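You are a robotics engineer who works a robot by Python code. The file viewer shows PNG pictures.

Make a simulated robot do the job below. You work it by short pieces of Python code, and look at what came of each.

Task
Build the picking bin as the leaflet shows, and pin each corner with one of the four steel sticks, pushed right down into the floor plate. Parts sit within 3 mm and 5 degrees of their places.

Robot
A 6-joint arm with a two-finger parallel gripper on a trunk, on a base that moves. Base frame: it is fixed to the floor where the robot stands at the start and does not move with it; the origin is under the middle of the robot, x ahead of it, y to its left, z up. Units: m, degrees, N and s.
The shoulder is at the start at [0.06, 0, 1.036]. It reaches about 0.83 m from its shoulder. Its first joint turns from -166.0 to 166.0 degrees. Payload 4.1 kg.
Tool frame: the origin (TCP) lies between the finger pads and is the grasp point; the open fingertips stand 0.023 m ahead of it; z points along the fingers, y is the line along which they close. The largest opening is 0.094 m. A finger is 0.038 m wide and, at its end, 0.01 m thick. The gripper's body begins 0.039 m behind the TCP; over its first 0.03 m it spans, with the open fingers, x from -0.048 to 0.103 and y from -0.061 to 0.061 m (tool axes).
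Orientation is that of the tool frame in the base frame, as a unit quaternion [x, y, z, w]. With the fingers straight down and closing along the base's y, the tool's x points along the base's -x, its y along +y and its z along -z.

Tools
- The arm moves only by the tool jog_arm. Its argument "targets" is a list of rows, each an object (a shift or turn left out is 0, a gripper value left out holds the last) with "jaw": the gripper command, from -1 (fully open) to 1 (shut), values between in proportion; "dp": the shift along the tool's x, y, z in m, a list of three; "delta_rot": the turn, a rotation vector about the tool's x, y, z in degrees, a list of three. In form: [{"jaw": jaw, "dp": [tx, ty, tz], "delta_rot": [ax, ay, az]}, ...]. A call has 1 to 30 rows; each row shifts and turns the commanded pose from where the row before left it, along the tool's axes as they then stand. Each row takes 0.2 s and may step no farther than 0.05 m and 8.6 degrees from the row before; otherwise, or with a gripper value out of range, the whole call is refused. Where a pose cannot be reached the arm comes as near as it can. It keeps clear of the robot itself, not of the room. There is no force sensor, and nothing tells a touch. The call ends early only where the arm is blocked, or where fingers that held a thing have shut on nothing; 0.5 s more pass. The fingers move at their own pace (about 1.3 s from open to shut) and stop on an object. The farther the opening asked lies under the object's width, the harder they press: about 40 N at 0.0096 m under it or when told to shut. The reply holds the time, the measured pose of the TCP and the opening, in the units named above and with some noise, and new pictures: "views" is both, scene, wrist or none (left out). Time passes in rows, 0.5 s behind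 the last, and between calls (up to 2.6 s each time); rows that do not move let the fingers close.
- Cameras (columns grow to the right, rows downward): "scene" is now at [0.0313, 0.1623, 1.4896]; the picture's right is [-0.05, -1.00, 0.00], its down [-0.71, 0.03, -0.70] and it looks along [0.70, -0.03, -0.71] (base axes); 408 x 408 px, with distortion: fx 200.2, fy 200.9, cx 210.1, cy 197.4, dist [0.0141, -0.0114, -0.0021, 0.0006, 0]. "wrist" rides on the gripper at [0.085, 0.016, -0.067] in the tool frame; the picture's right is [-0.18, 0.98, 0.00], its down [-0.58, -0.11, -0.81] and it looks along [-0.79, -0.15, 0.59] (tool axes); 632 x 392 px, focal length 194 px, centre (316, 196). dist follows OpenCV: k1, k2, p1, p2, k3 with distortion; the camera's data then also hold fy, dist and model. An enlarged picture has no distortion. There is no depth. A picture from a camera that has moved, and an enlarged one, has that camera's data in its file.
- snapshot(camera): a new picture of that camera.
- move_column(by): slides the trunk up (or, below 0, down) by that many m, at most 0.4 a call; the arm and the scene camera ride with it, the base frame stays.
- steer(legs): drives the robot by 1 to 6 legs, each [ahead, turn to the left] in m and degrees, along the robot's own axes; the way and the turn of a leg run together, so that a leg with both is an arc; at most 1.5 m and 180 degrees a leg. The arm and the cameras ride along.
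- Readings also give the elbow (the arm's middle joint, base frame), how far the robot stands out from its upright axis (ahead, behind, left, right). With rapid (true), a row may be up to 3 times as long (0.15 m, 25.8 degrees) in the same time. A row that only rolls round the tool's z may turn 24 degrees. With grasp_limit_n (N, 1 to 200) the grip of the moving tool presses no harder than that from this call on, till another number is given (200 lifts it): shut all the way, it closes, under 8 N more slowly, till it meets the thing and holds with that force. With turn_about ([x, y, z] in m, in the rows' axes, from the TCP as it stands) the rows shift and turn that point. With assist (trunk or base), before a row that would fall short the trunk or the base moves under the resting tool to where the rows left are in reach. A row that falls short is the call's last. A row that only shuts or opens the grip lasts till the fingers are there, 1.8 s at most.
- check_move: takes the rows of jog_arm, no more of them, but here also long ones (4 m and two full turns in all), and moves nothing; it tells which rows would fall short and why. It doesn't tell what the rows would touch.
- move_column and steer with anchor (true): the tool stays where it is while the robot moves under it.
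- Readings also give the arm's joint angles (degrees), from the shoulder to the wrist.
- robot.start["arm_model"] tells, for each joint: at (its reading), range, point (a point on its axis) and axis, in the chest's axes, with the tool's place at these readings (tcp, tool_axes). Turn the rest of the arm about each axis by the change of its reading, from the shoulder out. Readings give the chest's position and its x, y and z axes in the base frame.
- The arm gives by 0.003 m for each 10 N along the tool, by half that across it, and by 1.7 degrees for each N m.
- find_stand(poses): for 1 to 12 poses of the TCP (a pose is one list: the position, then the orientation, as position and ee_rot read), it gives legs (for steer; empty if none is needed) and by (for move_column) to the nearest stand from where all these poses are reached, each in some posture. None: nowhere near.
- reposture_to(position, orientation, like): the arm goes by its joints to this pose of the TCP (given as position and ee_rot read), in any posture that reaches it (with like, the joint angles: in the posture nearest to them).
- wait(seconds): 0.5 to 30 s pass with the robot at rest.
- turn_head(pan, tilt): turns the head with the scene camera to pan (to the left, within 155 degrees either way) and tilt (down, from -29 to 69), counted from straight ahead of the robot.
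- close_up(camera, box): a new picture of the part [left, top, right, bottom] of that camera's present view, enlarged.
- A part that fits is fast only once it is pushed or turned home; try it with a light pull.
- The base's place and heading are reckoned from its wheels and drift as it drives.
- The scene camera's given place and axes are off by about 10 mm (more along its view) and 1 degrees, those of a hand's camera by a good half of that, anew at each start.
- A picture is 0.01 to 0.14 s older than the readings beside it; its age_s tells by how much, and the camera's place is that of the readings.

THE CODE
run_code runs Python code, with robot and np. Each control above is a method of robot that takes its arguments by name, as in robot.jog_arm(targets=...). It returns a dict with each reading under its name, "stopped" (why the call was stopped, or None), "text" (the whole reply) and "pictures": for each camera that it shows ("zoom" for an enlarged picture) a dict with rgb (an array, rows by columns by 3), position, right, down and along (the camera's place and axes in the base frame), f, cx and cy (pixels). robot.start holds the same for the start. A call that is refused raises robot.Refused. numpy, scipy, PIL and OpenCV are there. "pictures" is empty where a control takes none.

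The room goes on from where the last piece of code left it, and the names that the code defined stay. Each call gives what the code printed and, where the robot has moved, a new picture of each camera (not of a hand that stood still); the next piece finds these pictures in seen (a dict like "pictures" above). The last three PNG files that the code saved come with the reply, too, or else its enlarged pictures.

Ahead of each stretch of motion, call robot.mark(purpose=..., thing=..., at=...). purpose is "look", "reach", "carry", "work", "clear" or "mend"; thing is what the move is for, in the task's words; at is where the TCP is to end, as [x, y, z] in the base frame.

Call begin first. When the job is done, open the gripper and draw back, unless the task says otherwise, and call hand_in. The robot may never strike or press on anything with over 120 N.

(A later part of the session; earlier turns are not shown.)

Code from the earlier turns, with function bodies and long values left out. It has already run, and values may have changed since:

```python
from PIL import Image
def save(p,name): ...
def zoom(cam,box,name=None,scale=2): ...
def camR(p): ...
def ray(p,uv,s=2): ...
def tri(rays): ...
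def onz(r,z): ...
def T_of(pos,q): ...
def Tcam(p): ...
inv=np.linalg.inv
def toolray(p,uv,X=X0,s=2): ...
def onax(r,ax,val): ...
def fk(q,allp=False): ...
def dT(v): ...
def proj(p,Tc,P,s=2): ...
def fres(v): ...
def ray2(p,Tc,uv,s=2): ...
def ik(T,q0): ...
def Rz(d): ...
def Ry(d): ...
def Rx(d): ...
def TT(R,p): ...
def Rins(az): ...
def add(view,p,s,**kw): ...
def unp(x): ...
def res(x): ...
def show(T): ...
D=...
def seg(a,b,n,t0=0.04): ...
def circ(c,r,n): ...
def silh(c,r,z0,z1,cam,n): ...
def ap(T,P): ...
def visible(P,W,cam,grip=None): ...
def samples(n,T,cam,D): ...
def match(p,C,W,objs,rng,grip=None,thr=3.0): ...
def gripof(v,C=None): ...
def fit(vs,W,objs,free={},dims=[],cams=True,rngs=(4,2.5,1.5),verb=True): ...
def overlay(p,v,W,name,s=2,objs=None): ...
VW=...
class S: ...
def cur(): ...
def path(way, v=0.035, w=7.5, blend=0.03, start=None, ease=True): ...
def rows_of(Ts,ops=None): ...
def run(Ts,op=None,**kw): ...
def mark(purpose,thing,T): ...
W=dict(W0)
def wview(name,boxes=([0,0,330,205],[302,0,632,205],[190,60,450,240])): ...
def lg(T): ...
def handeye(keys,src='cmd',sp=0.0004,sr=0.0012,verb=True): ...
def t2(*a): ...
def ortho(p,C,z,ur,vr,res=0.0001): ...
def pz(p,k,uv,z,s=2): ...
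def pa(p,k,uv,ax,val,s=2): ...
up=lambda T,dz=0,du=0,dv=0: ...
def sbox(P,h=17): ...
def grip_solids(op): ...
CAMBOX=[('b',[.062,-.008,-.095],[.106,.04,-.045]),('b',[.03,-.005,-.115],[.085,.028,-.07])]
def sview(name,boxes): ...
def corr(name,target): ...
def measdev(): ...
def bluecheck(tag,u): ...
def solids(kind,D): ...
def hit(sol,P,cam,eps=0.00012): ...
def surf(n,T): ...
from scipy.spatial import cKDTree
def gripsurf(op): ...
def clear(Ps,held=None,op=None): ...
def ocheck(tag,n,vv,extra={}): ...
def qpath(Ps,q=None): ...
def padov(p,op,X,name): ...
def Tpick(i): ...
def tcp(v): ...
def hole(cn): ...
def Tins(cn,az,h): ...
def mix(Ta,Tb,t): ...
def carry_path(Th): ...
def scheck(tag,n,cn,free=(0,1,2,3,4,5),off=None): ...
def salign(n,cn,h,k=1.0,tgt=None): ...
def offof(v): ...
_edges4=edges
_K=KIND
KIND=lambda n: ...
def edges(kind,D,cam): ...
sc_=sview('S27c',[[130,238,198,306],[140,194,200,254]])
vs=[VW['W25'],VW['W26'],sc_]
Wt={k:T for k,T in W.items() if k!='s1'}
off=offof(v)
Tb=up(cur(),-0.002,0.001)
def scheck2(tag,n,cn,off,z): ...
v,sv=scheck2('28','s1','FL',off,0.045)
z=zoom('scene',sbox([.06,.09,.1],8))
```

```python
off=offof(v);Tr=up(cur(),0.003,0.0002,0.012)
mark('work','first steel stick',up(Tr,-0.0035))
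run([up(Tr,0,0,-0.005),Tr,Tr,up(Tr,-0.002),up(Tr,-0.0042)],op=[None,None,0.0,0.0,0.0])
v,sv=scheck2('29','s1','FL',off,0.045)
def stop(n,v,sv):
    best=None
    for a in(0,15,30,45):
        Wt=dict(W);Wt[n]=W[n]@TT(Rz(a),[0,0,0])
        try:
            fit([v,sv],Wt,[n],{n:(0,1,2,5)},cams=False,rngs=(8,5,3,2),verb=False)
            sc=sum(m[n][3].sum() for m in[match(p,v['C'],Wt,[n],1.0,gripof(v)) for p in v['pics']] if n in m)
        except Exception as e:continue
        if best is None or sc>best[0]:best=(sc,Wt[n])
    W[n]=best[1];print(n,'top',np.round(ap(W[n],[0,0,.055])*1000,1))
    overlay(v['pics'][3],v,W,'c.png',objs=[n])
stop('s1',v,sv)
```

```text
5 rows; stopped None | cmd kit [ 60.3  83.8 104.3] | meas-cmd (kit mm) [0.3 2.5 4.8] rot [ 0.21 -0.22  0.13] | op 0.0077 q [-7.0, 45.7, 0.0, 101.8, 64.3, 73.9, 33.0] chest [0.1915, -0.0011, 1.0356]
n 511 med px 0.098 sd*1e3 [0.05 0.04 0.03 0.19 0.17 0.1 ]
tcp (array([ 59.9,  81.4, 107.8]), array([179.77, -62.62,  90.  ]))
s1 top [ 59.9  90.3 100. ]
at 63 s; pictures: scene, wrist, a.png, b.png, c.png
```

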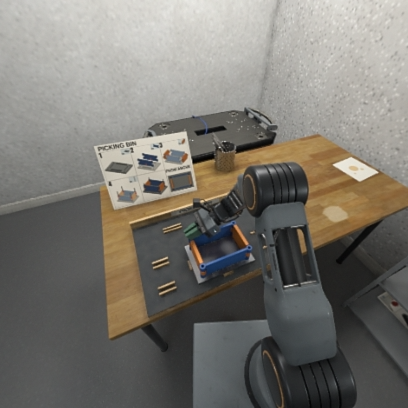

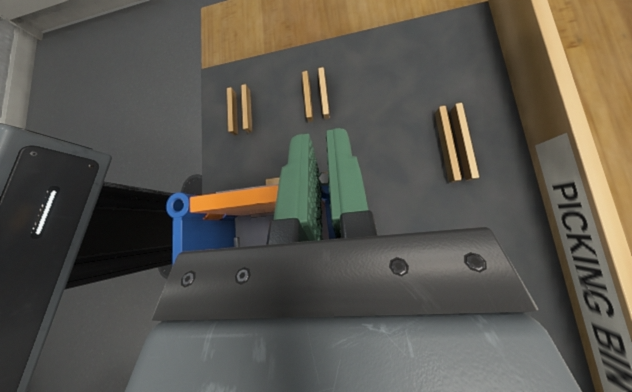

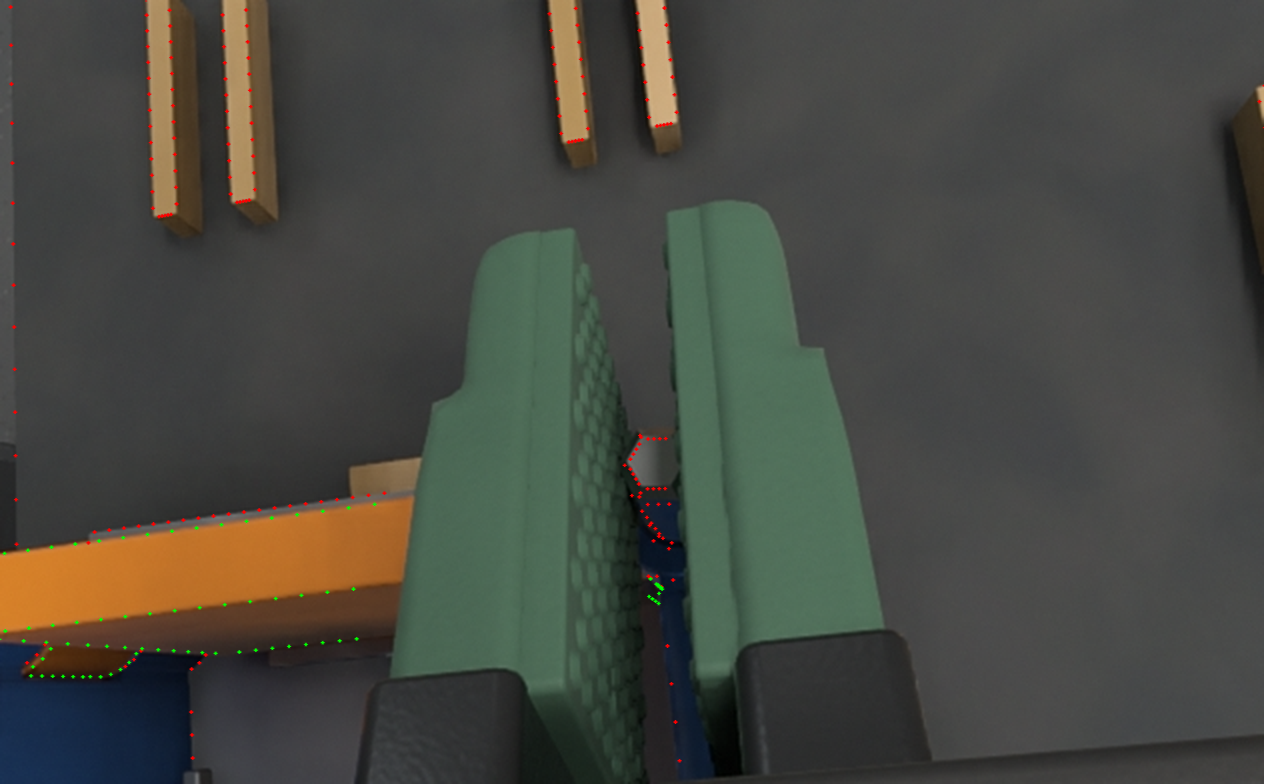

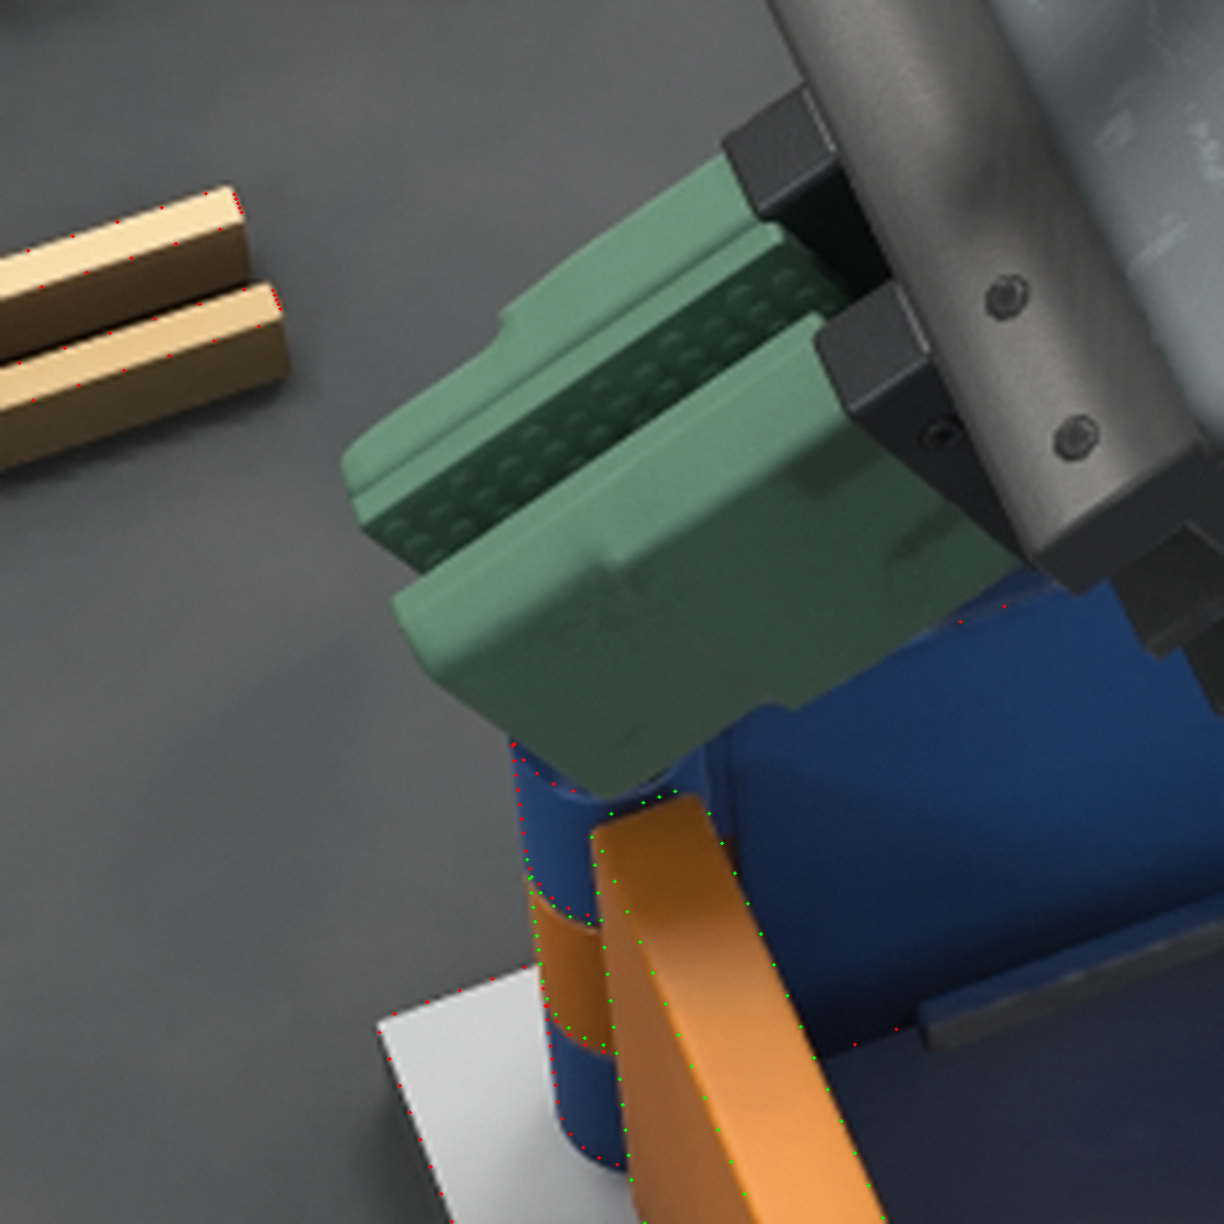

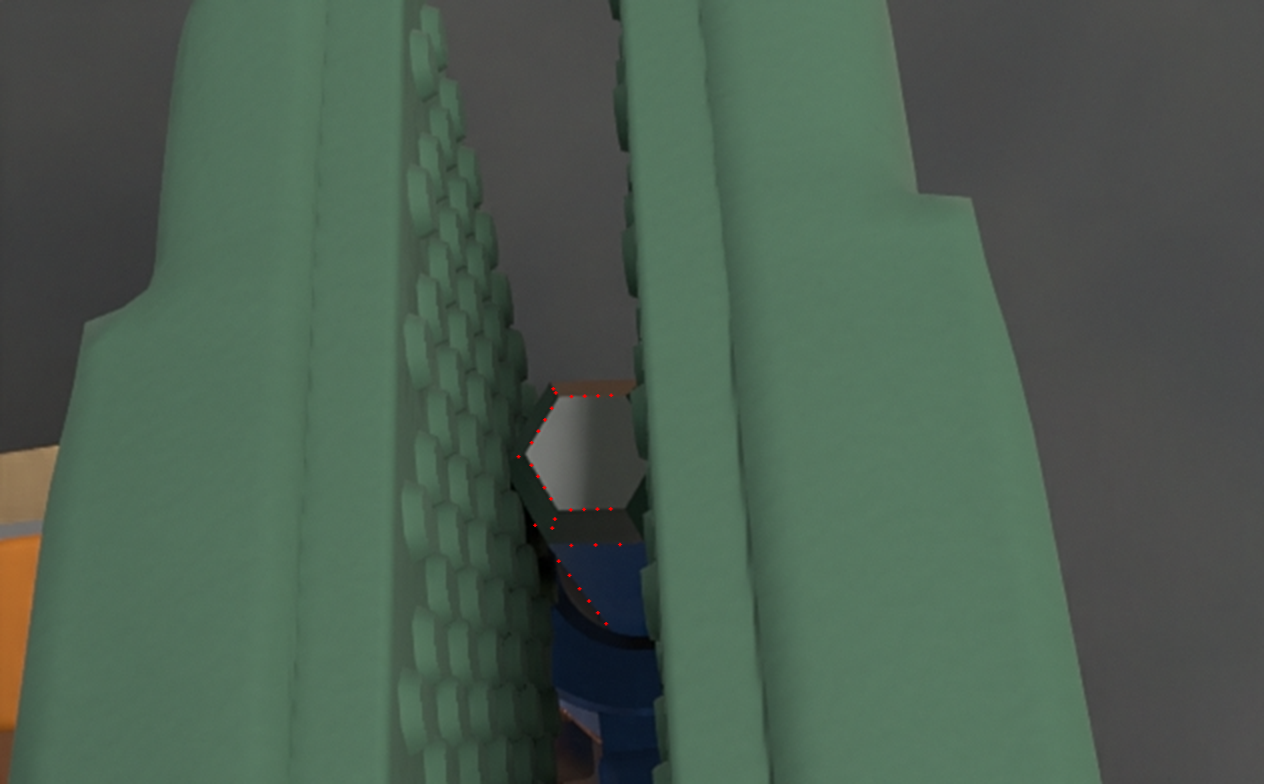

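```python
run([up(Tr,-0.0005)])
ref=zoom('wrist',[275,140,381,206])
run([up(Tr,-0.0005),up(Tr,-0.0005),up(Tr,0.0015),up(Tr,0.0035)],op=0.0,grasp_limit_n=4)
v,sv=scheck2('30','s1','FL',off,0.046);stop('s1',v,sv)
Image.fromarray(np.hstack([ref['rgb'][120:330,200:400],v['pics'][3]['rgb'][120:330,200:400]])).resize((1200,630),Image.LANCZOS).save('a.png')
```

```text
1 rows; stopped None | cmd kit [ 60.3  83.8 108. ] | meas-cmd (kit mm) [-1.4  3.3  1.5] rot [-0.09 -0.23  0.09] | op 0.0077 q [-7.2, 45.3, 0.0, 102.2, 64.3, 73.4, 33.1] chest [0.1916, 0.0007, 1.0358]
4 rows; stopped None | cmd kit [ 60.3  83.8 112. ] | meas-cmd (kit mm) [-0.9  3.6  0.4] rot [-0.34 -0.22 -0.01] | op 0.0085 q [-7.2, 44.9, 0.0, 102.3, 64.2, 73.6, 33.4] chest [0.1916, 0.0007, 1.036]
n 514 med px 0.105 sd*1e3 [0.05 0.05 0.03 0.2  0.16 0.11]
tcp (array([ 59.9,  82.4, 111. ]), array([179.72, -62.25,  90.  ]))
s1 top [ 59.9  91.1 103.7]
at 65 s; pictures: scene, wrist, b.png, c.png, a.png
```

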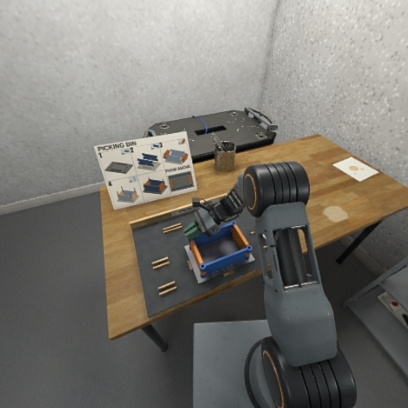

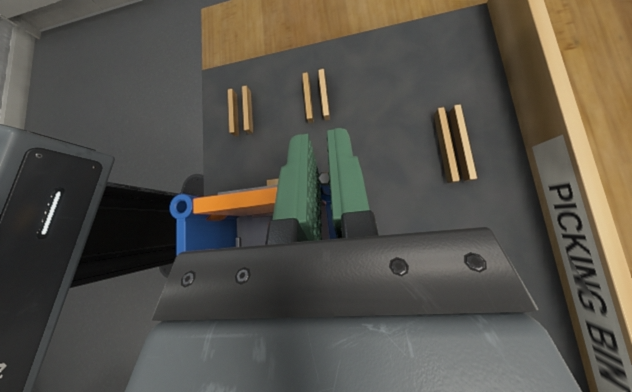

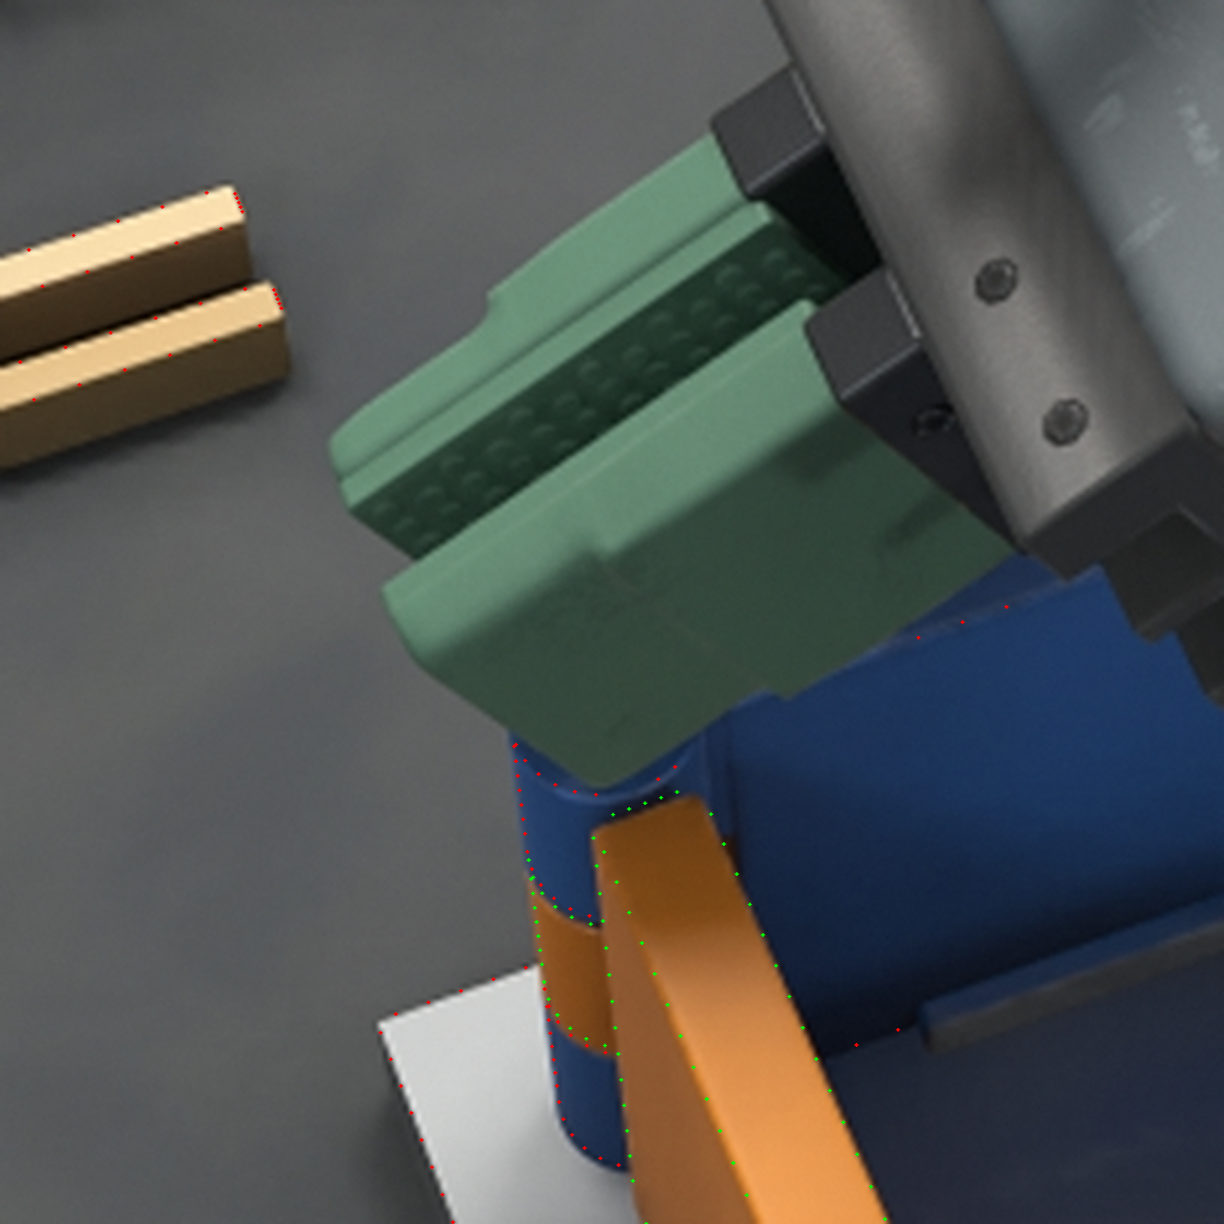

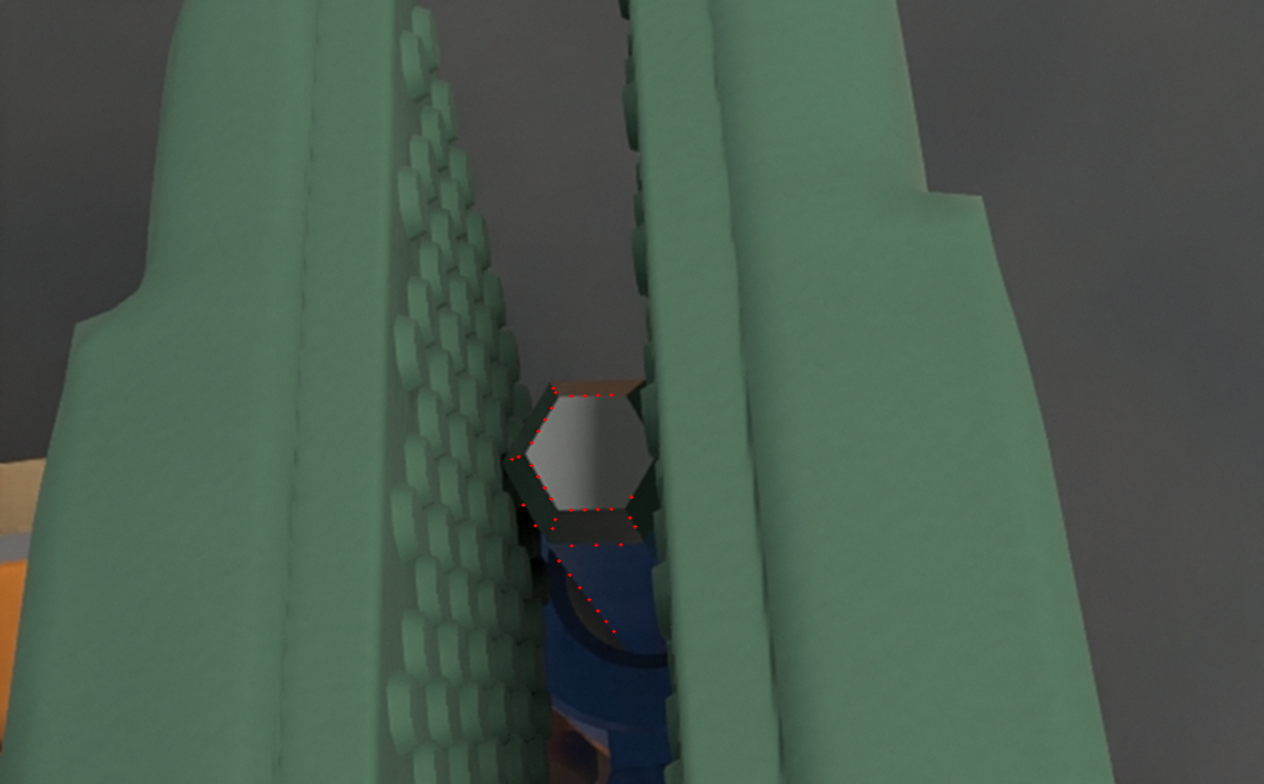

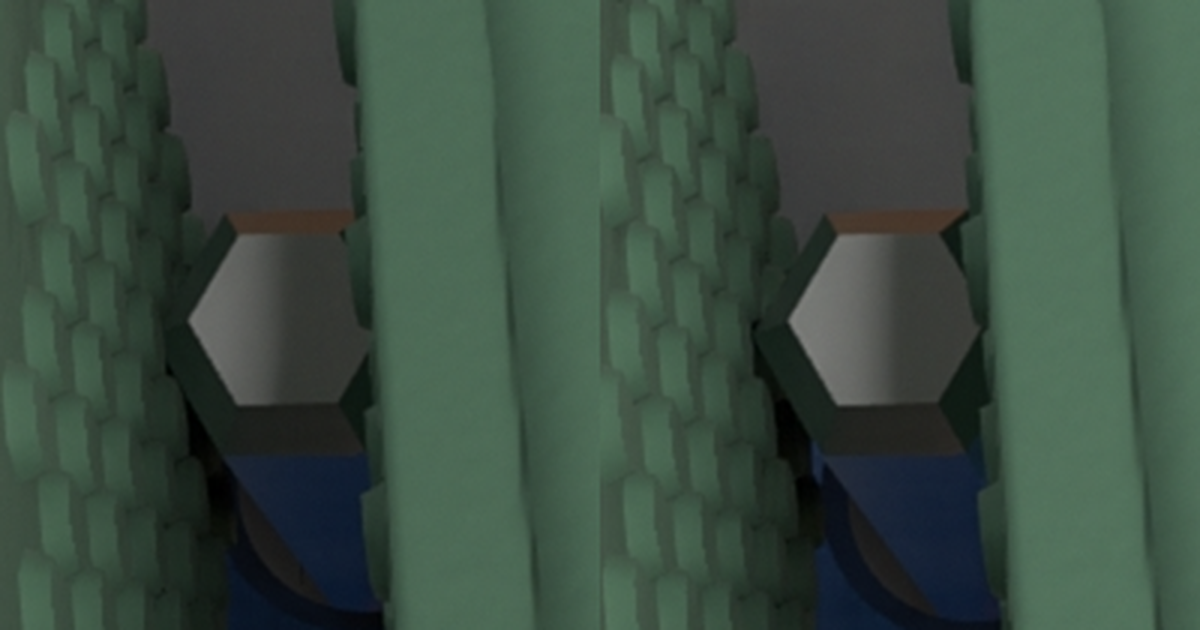

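```python
Tq=up(Tr,0,0,-0.0004)
run([up(Tq,0.006),up(Tq,0.012),up(Tq,0.012),up(Tq,0.007),up(Tq,0.002),up(Tr,-0.002),up(Tr,-0.005),up(Tr,-0.0075)],op=0.0,grasp_limit_n=200)
v,sv=scheck2('31','s1','FL',TT(np.eye(3),[0,0,0.006])@off,0.045);stop('s1',v,sv)
run([up(Tr,-0.001)])
ref=zoom('wrist',[275,140,381,206])
run([up(Tr,-0.001),up(Tr,-0.001),up(Tr,0.001),up(Tr,0.0025)],op=0.0,grasp_limit_n=3)
v,sv=scheck2('32','s1','FL',off,0.046);stop('s1',v,sv)
Image.fromarray(np.hstack([ref['rgb'][120:330,200:400],v['pics'][3]['rgb'][120:330,200:400]])).resize((1200,630),Image.LANCZOS).save('a.png')
```

```text
8 rows; stopped None | cmd kit [ 60.3  83.8 101. ] | meas-cmd (kit mm) [-1.   1.4  7.7] rot [ 0.37 -0.34 -0.02] | op 0.0078 q [-7.0, 45.9, 0.0, 101.7, 64.4, 74.0, 32.8] chest [0.1901, -0.0024, 1.0357]
n 508 med px 0.1 sd*1e3 [0.05 0.04 0.03 0.19 0.15 0.1 ]
tcp (array([ 60.1,  81.3, 107.7]), array([179.46, -62.74,  90.28]))
s1 top [60.1 90.3 99.8]
1 rows; stopped None | cmd kit [ 60.3  83.8 107.5] | meas-cmd (kit mm) [-0.8  2.2  0.6] rot [-0.09 -0.4  -0.12] | op 0.0078 q [-7.1, 45.4, 0.0, 102.1, 64.3, 73.6, 33.0] chest [0.1928, -0.0016, 1.0357]
4 rows; stopped None | cmd kit [ 60.3  83.8 111. ] | meas-cmd (kit mm) [-0.6  4.2 -0.3] rot [-0.26  0.11 -0.11] | op 0.0087 q [-7.2, 45.1, 0.0, 102.2, 64.1, 73.6, 33.7] chest [0.1931, -0.0016, 1.0359]
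n 511 med px 0.098 sd*1e3 [0.04 0.04 0.02 0.19 0.15 0.1 ]
tcp (array([ 59.9,  82.6, 109.6]), array([-179.52,  -62.18,   89.29]))
s1 top [ 59.9  91.3 102.6]
at 68 s; pictures: scene, wrist, b.png, c.png, a.png
```

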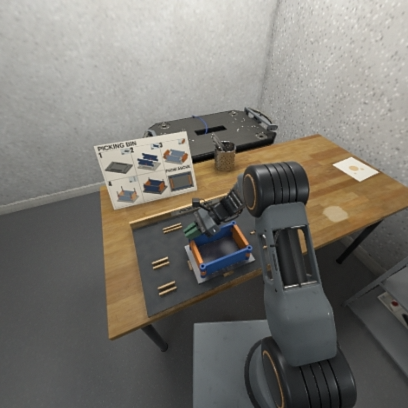

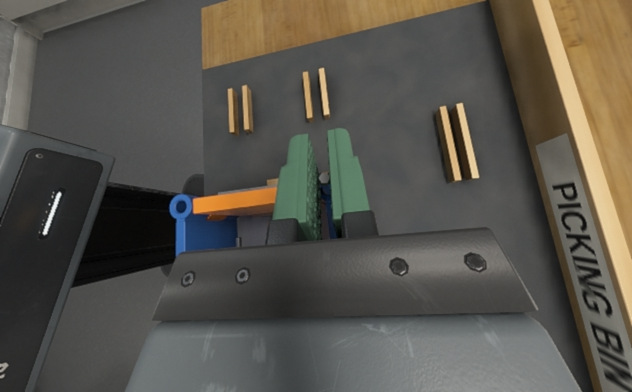

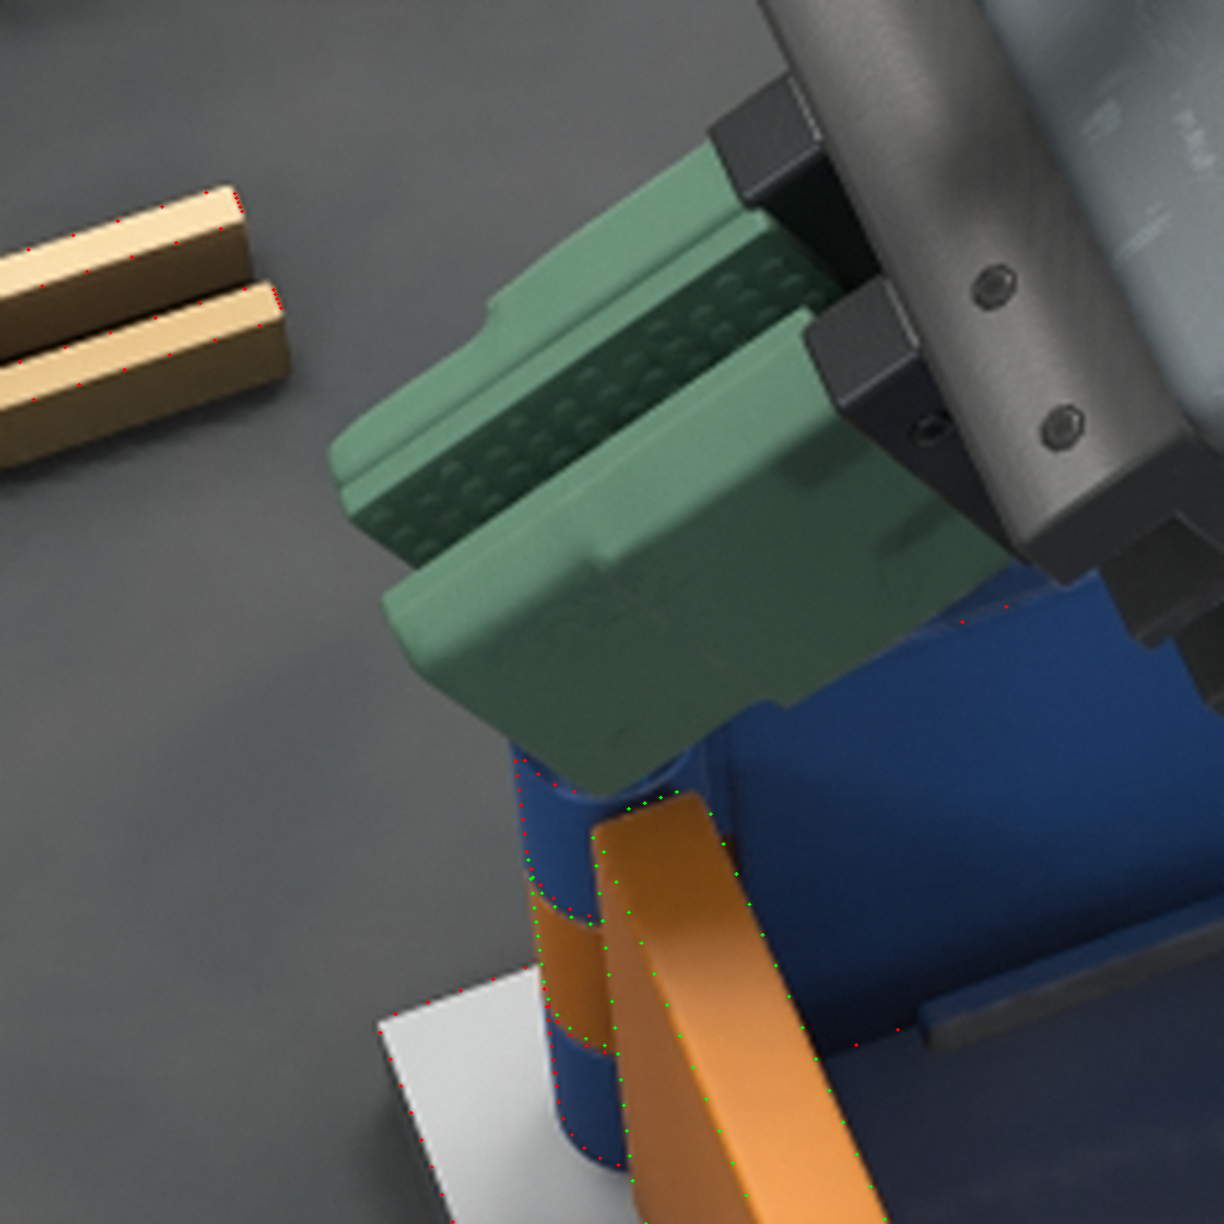

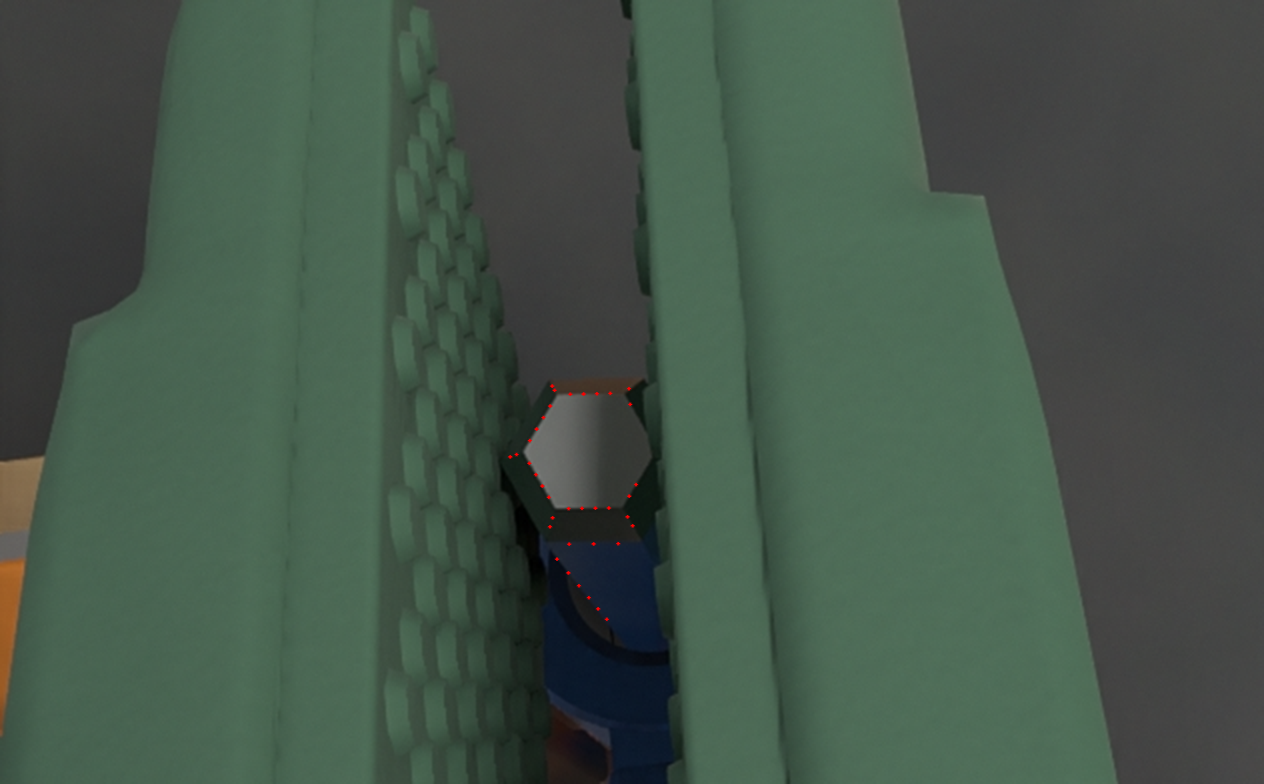

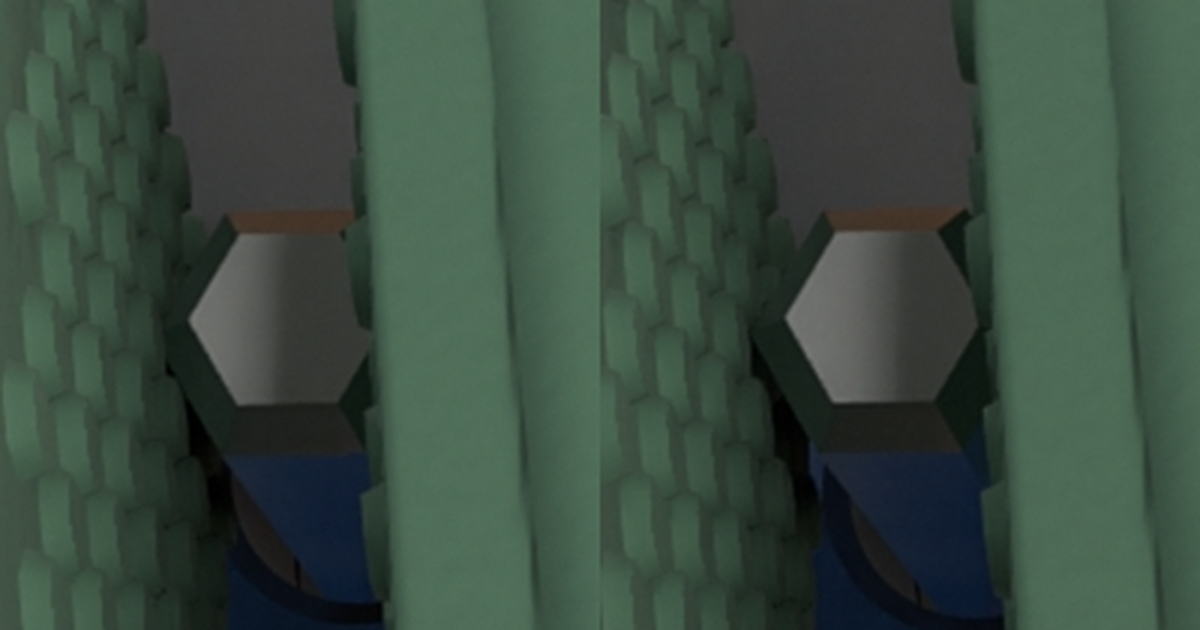

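```python
Td=up(Tr,-0.0015)
run([Td],op=0.0,grasp_limit_n=200)
W['s1']=TT(W['s1'][:3,:3],[.06,.09,.045])
def leave(thing):
    c=cur();T=up(c,0.035,0,-0.012);mark('clear',thing,T)
    run([c,up(c,0.012,0,-0.004),T],op=0.023)
leave('first steel stick')
def reach_path(i):
    c=cur();Tg=Tpick(i);Tc=up(Tg,-0.0004,-0.0012,0.0002)
    m=TT(mix(c,Tc,0.72),[0.022,Tc[1,3]+0.004,0.135])
    return path([m,up(Tc,0.045),up(Tc,0.018)],blend=0.025,w=8.3),Tg
Ps,Tg=reach_path(1);clear(Ps,None,0.023);cm=robot.check_move(targets=rows_of(Ps)[0])['text'];print(cm)
```

```text
1 rows; stopped None | cmd kit [ 60.3  83.8 107. ] | meas-cmd (kit mm) [-0.3  2.5  2.2] rot [ 0.42 -0.07  0.14] | op 0.0078 q [-7.0, 45.7, 0.0, 102.0, 64.4, 74.0, 32.9] chest [0.1929, -0.0016, 1.0361]
3 rows; stopped None | cmd kit [ 60.3  71.8 142. ] | meas-cmd (kit mm) [-0.2  3.5  2.8] rot [-0.27  0.02  0.03] | op 0.0225 q [-5.7, 41.0, 0.0, 102.2, 62.0, 76.3, 37.0] chest [0.1931, -0.0016, 1.036]
Traceback (most recent call last):
  File "code55", line 13, in <module>
    Ps,Tg=reach_path(1);clear(Ps,None,0.023);cm=robot.check_move(targets=rows_of(Ps)[0])['text'];print(cm)
                        ~~~~~^^^^^^^^^^^^^^^
  File "code33", line 55, in clear
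    tr=cKDTree(np.concatenate([surf(n,T) for n,T in W.items() if n not in(held,'m')]));g=gripsurf(S.op if op is None else op)
                               ~~~~^^^^^
  File "code33", line 45, in surf
    return ap(T,np.concatenate(P))
                ~~~~~~~~~~~~~~^^^
ValueError: need at least one array to concatenate
at 71 s; pictures: scene, wrist
```

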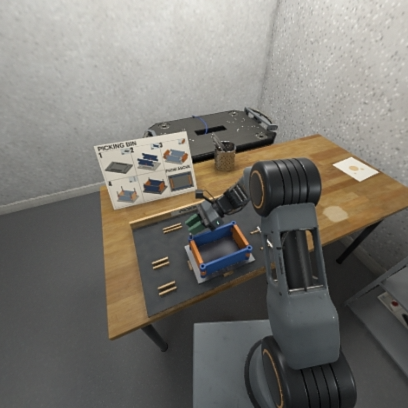

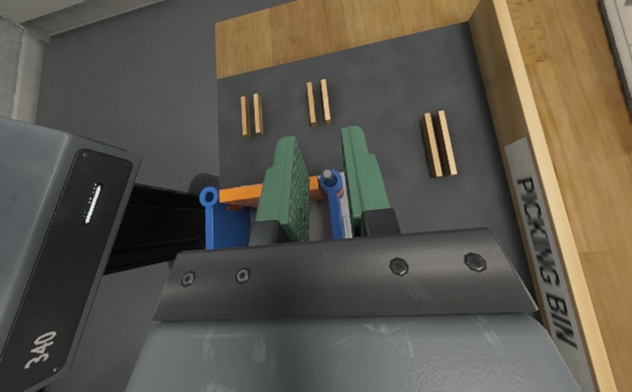

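```python
def clear(Ps,held=None,op=None,verb=False):
    tr=cKDTree(np.concatenate([surf(n,T) for n,T in W.items() if n not in(held,'m','c')]));g=gripsurf(S.op if op is None else op);A_=[];B_=[]
    for T in Ps:
        A_.append(tr.query(surf(held,T@S.G))[0].min()*1000 if held else 99);B_.append(tr.query(ap(T,g))[0].min()*1000)
    if held:print('held',np.round(A_))
    print('hand',np.round(B_));return np.array(A_),np.array(B_)
def survey(tag,v=None):
    sv=sview('S'+tag,[[176,210,266,300],[130,238,198,306],[140,194,200,254]]+[sbox([a,b,.05]) for a in(.06,-.06) for b in(.09,-.09)])
    fit([sv],W,['p','m','c'],rngs=(6,3,1.5),verb=False);S.CS=sv['C'].copy()
    ws=['b1','b2','o1','o2']
    fit([sv]+([v] if v else []),W,ws,{k:(0,1,5) for k in ws},cams=False,rngs=(5,3,1.5),verb=False)
    for k in ws:print(k,show(W[k]))
    return sv
v=wview('W33',([0,30,330,235],[302,30,632,235],[240,90,400,240],[275,140,381,206]));v['C']=off@v['C'];fit([v],W,['c','m','p'],rngs=(10,6,3,1.5));print(show(tcp(v)))
sv=survey('33',v);stop('s1',v,sv);overlay(sv['pics'][0],sv,W,'a.png',3);overlay(sv['pics'][3],sv,W,'b.png',2)
Ps,Tg=reach_path(1);clear(Ps,None,0.023);cm=robot.check_move(targets=rows_of(Ps)[0])['text'];print(cm)
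```

```text
n 581 med px 0.106 sd*1e3 [0.06 0.06 0.03 0.21 0.19 0.13]
(array([ 60.6,  70.2, 143.1]), array([-179.69,  -62.32,   89.44]))
b1 (array([60.1,  0.6,  0.2]), array([0.  , 0.  , 0.25]))
b2 (array([-60.4,   0.6,   0.2]), array([-0.08,  0.04, -0.1 ]))
o1 (array([  0.2, -89.9,   0.2]), array([  0.  ,   0.  , -90.16]))
o2 (array([-0.4, 90.1,  0.2]), array([ 0.  ,  0.  , 90.43]))
s1 top [59.5 90.5 99.7]
hand [23. 37. 33. 31. 29. 29. 30. 41. 51. 60. 75. 81. 76. 60. 43. 22.  8.]
every row is in reach
at 71 s; pictures: scene, wrist, c.png, a.png, b.png
```

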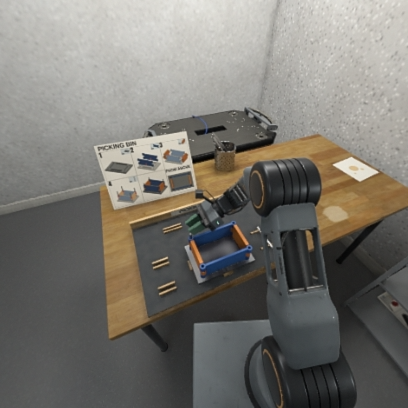

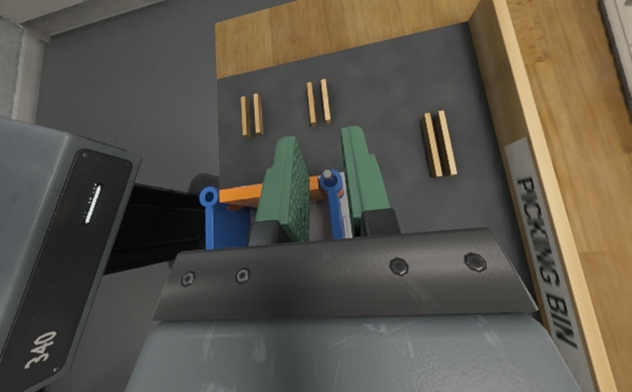

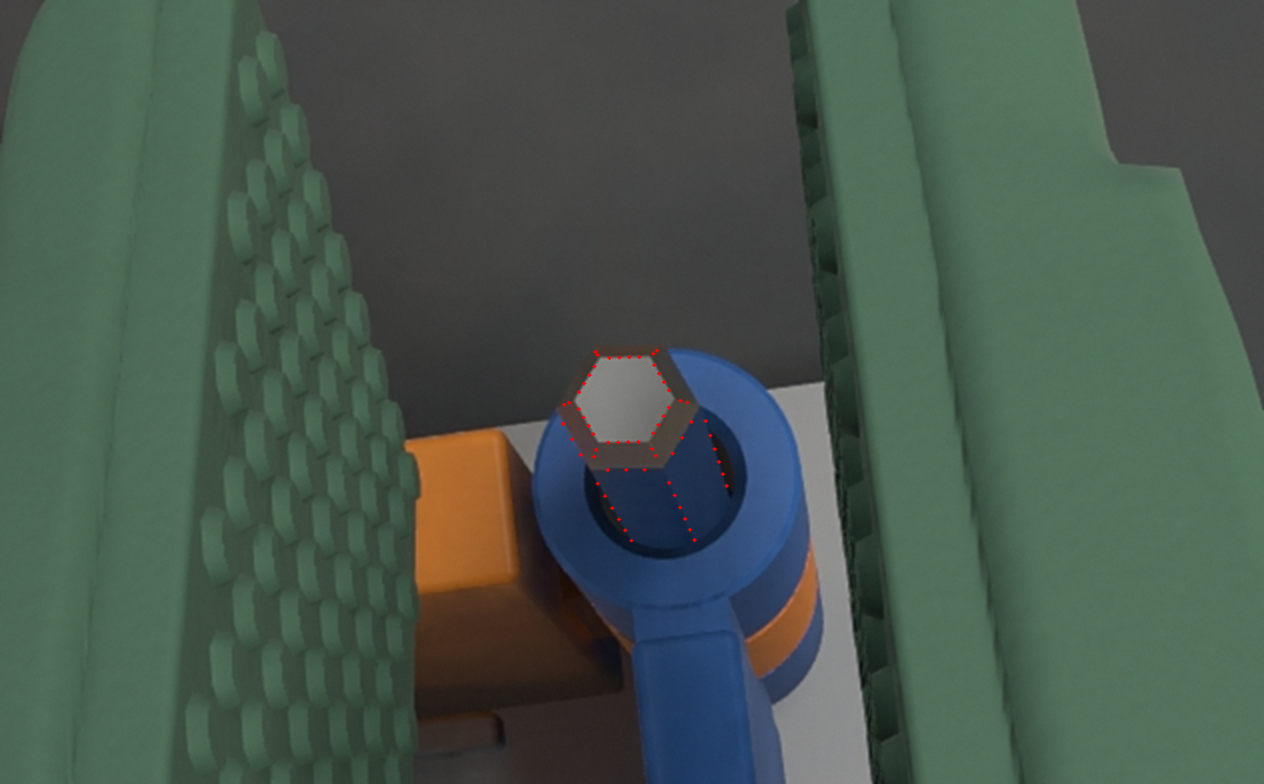

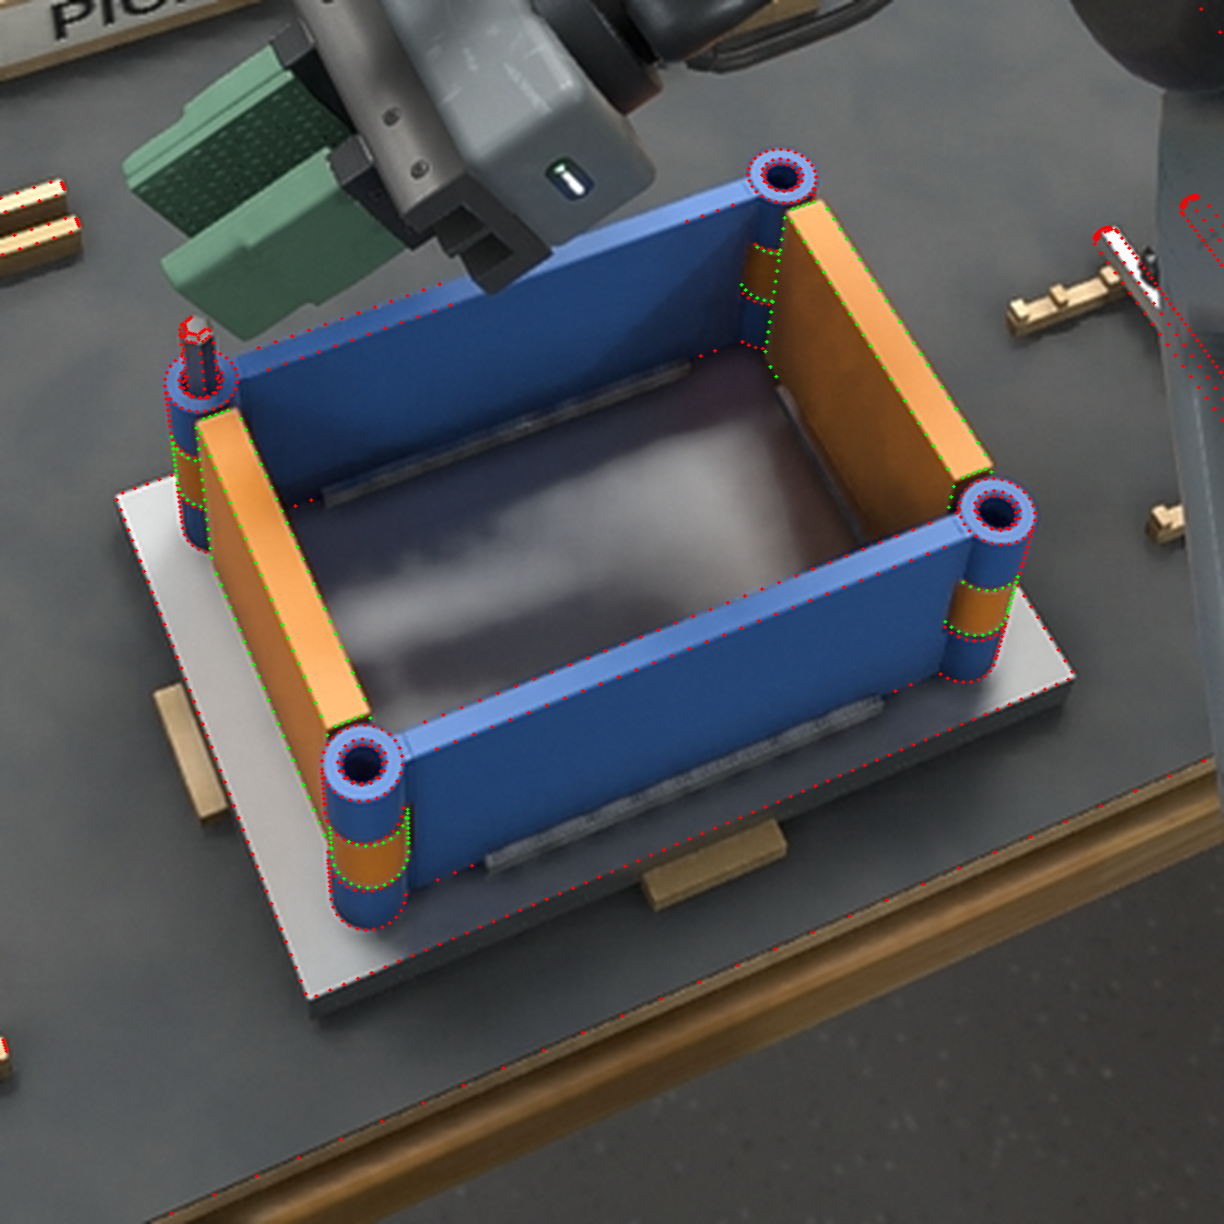

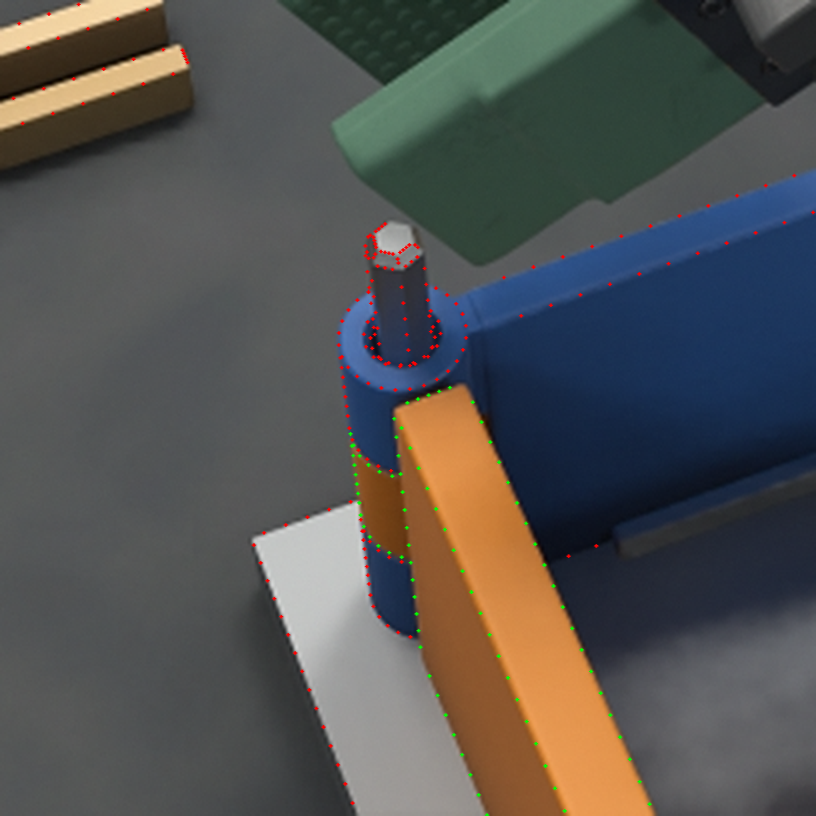

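```python
ORD=['first','second','third','fourth']
def statics(ex=()): return [k for k in W if k not in ex]
def pick(i,tag):
    n='s%d'%(i+1);Ps,Tg=reach_path(i)
    a,b=clear(Ps,None,0.023);assert b[:-1].min()>12 and robot.check_move(targets=rows_of(Ps)[0])['text']=='every row is in reach'
    mark('reach',ORD[i]+' steel stick',Tg);r=run(Ps,op=0.023);assert not r['stopped']
    v=wview('W'+tag+'a');v['C']=up(Tg,0.018)@S.X;fit([v],W,statics(),rngs=(12,8,4,2,1.5));print(show(tcp(v)))
    d=Tg[:3,3]-tcp(v)[:3,3]
    overlay(v['pics'][2],v,W,'a.png')
    assert np.linalg.norm(d-[0,0,-.018])<0.003,d
    Tt=TT(cur()[:3,:3],cur()[:3,3]+d)
    Ps=path([Tt],v=0.01);run(Ps+[Tt],op=[None]*len(Ps)+[0.0])
    v=wview('W'+tag+'b',([0,0,330,205],[302,0,632,205],[240,90,400,240]));v['C']=Tg@S.X;fit([v],W,statics([n]),rngs=(12,8,4,2,1.5));print(show(tcp(v)),show(Tg))
    S.G=inv(tcp(v))@W[n];print('in hand',show(S.G));overlay(v['pics'][2],v,W,'b.png')
    return v
v=pick(1,'34')
```

```text
hand [23. 37. 33. 31. 29. 29. 30. 41. 51. 60. 75. 81. 76. 60. 43. 22.  8.]
17 rows; stopped None | cmd kit [  18.1 -207.8   35.5] | meas-cmd (kit mm) [-0.4  2.5  0.3] rot [-0.02  0.05  0.24] | op 0.0225 q [5.8, 56.2, 0.0, 78.9, -12.7, 70.7, 160.6] chest [0.1929, -0.0016, 1.036]
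n 1112 med px 0.159 sd*1e3 [0.02 0.02 0.01 0.17 0.13 0.1 ]
(array([  17. , -207.8,   35.1]), array([-179.92,   28.02,    0.23]))
4 rows; stopped None | cmd kit [  20.5 -208.    18.3] | meas-cmd (kit mm) [0.8 2.6 1.1] rot [-0.03 -0.17  0.36] | op 0.0078 q [5.7, 59.0, 0.0, 77.0, -12.7, 69.9, 160.8] chest [0.1931, -0.0016, 1.036]
n 613 med px 0.174 sd*1e3 [0.03 0.03 0.03 0.24 0.21 0.13]
(array([  21. , -208.3,   18.2]), array([-179.85,   27.93,    0.33])) (array([  19.3, -208. ,   17.9]), array([180. ,  28. ,   0.1]))
in hand (array([-12.9,  -0.3,  31. ]), array([179.98, -62.07,   0.29]))
at 76 s; pictures: scene, wrist, a.png, b.png
```

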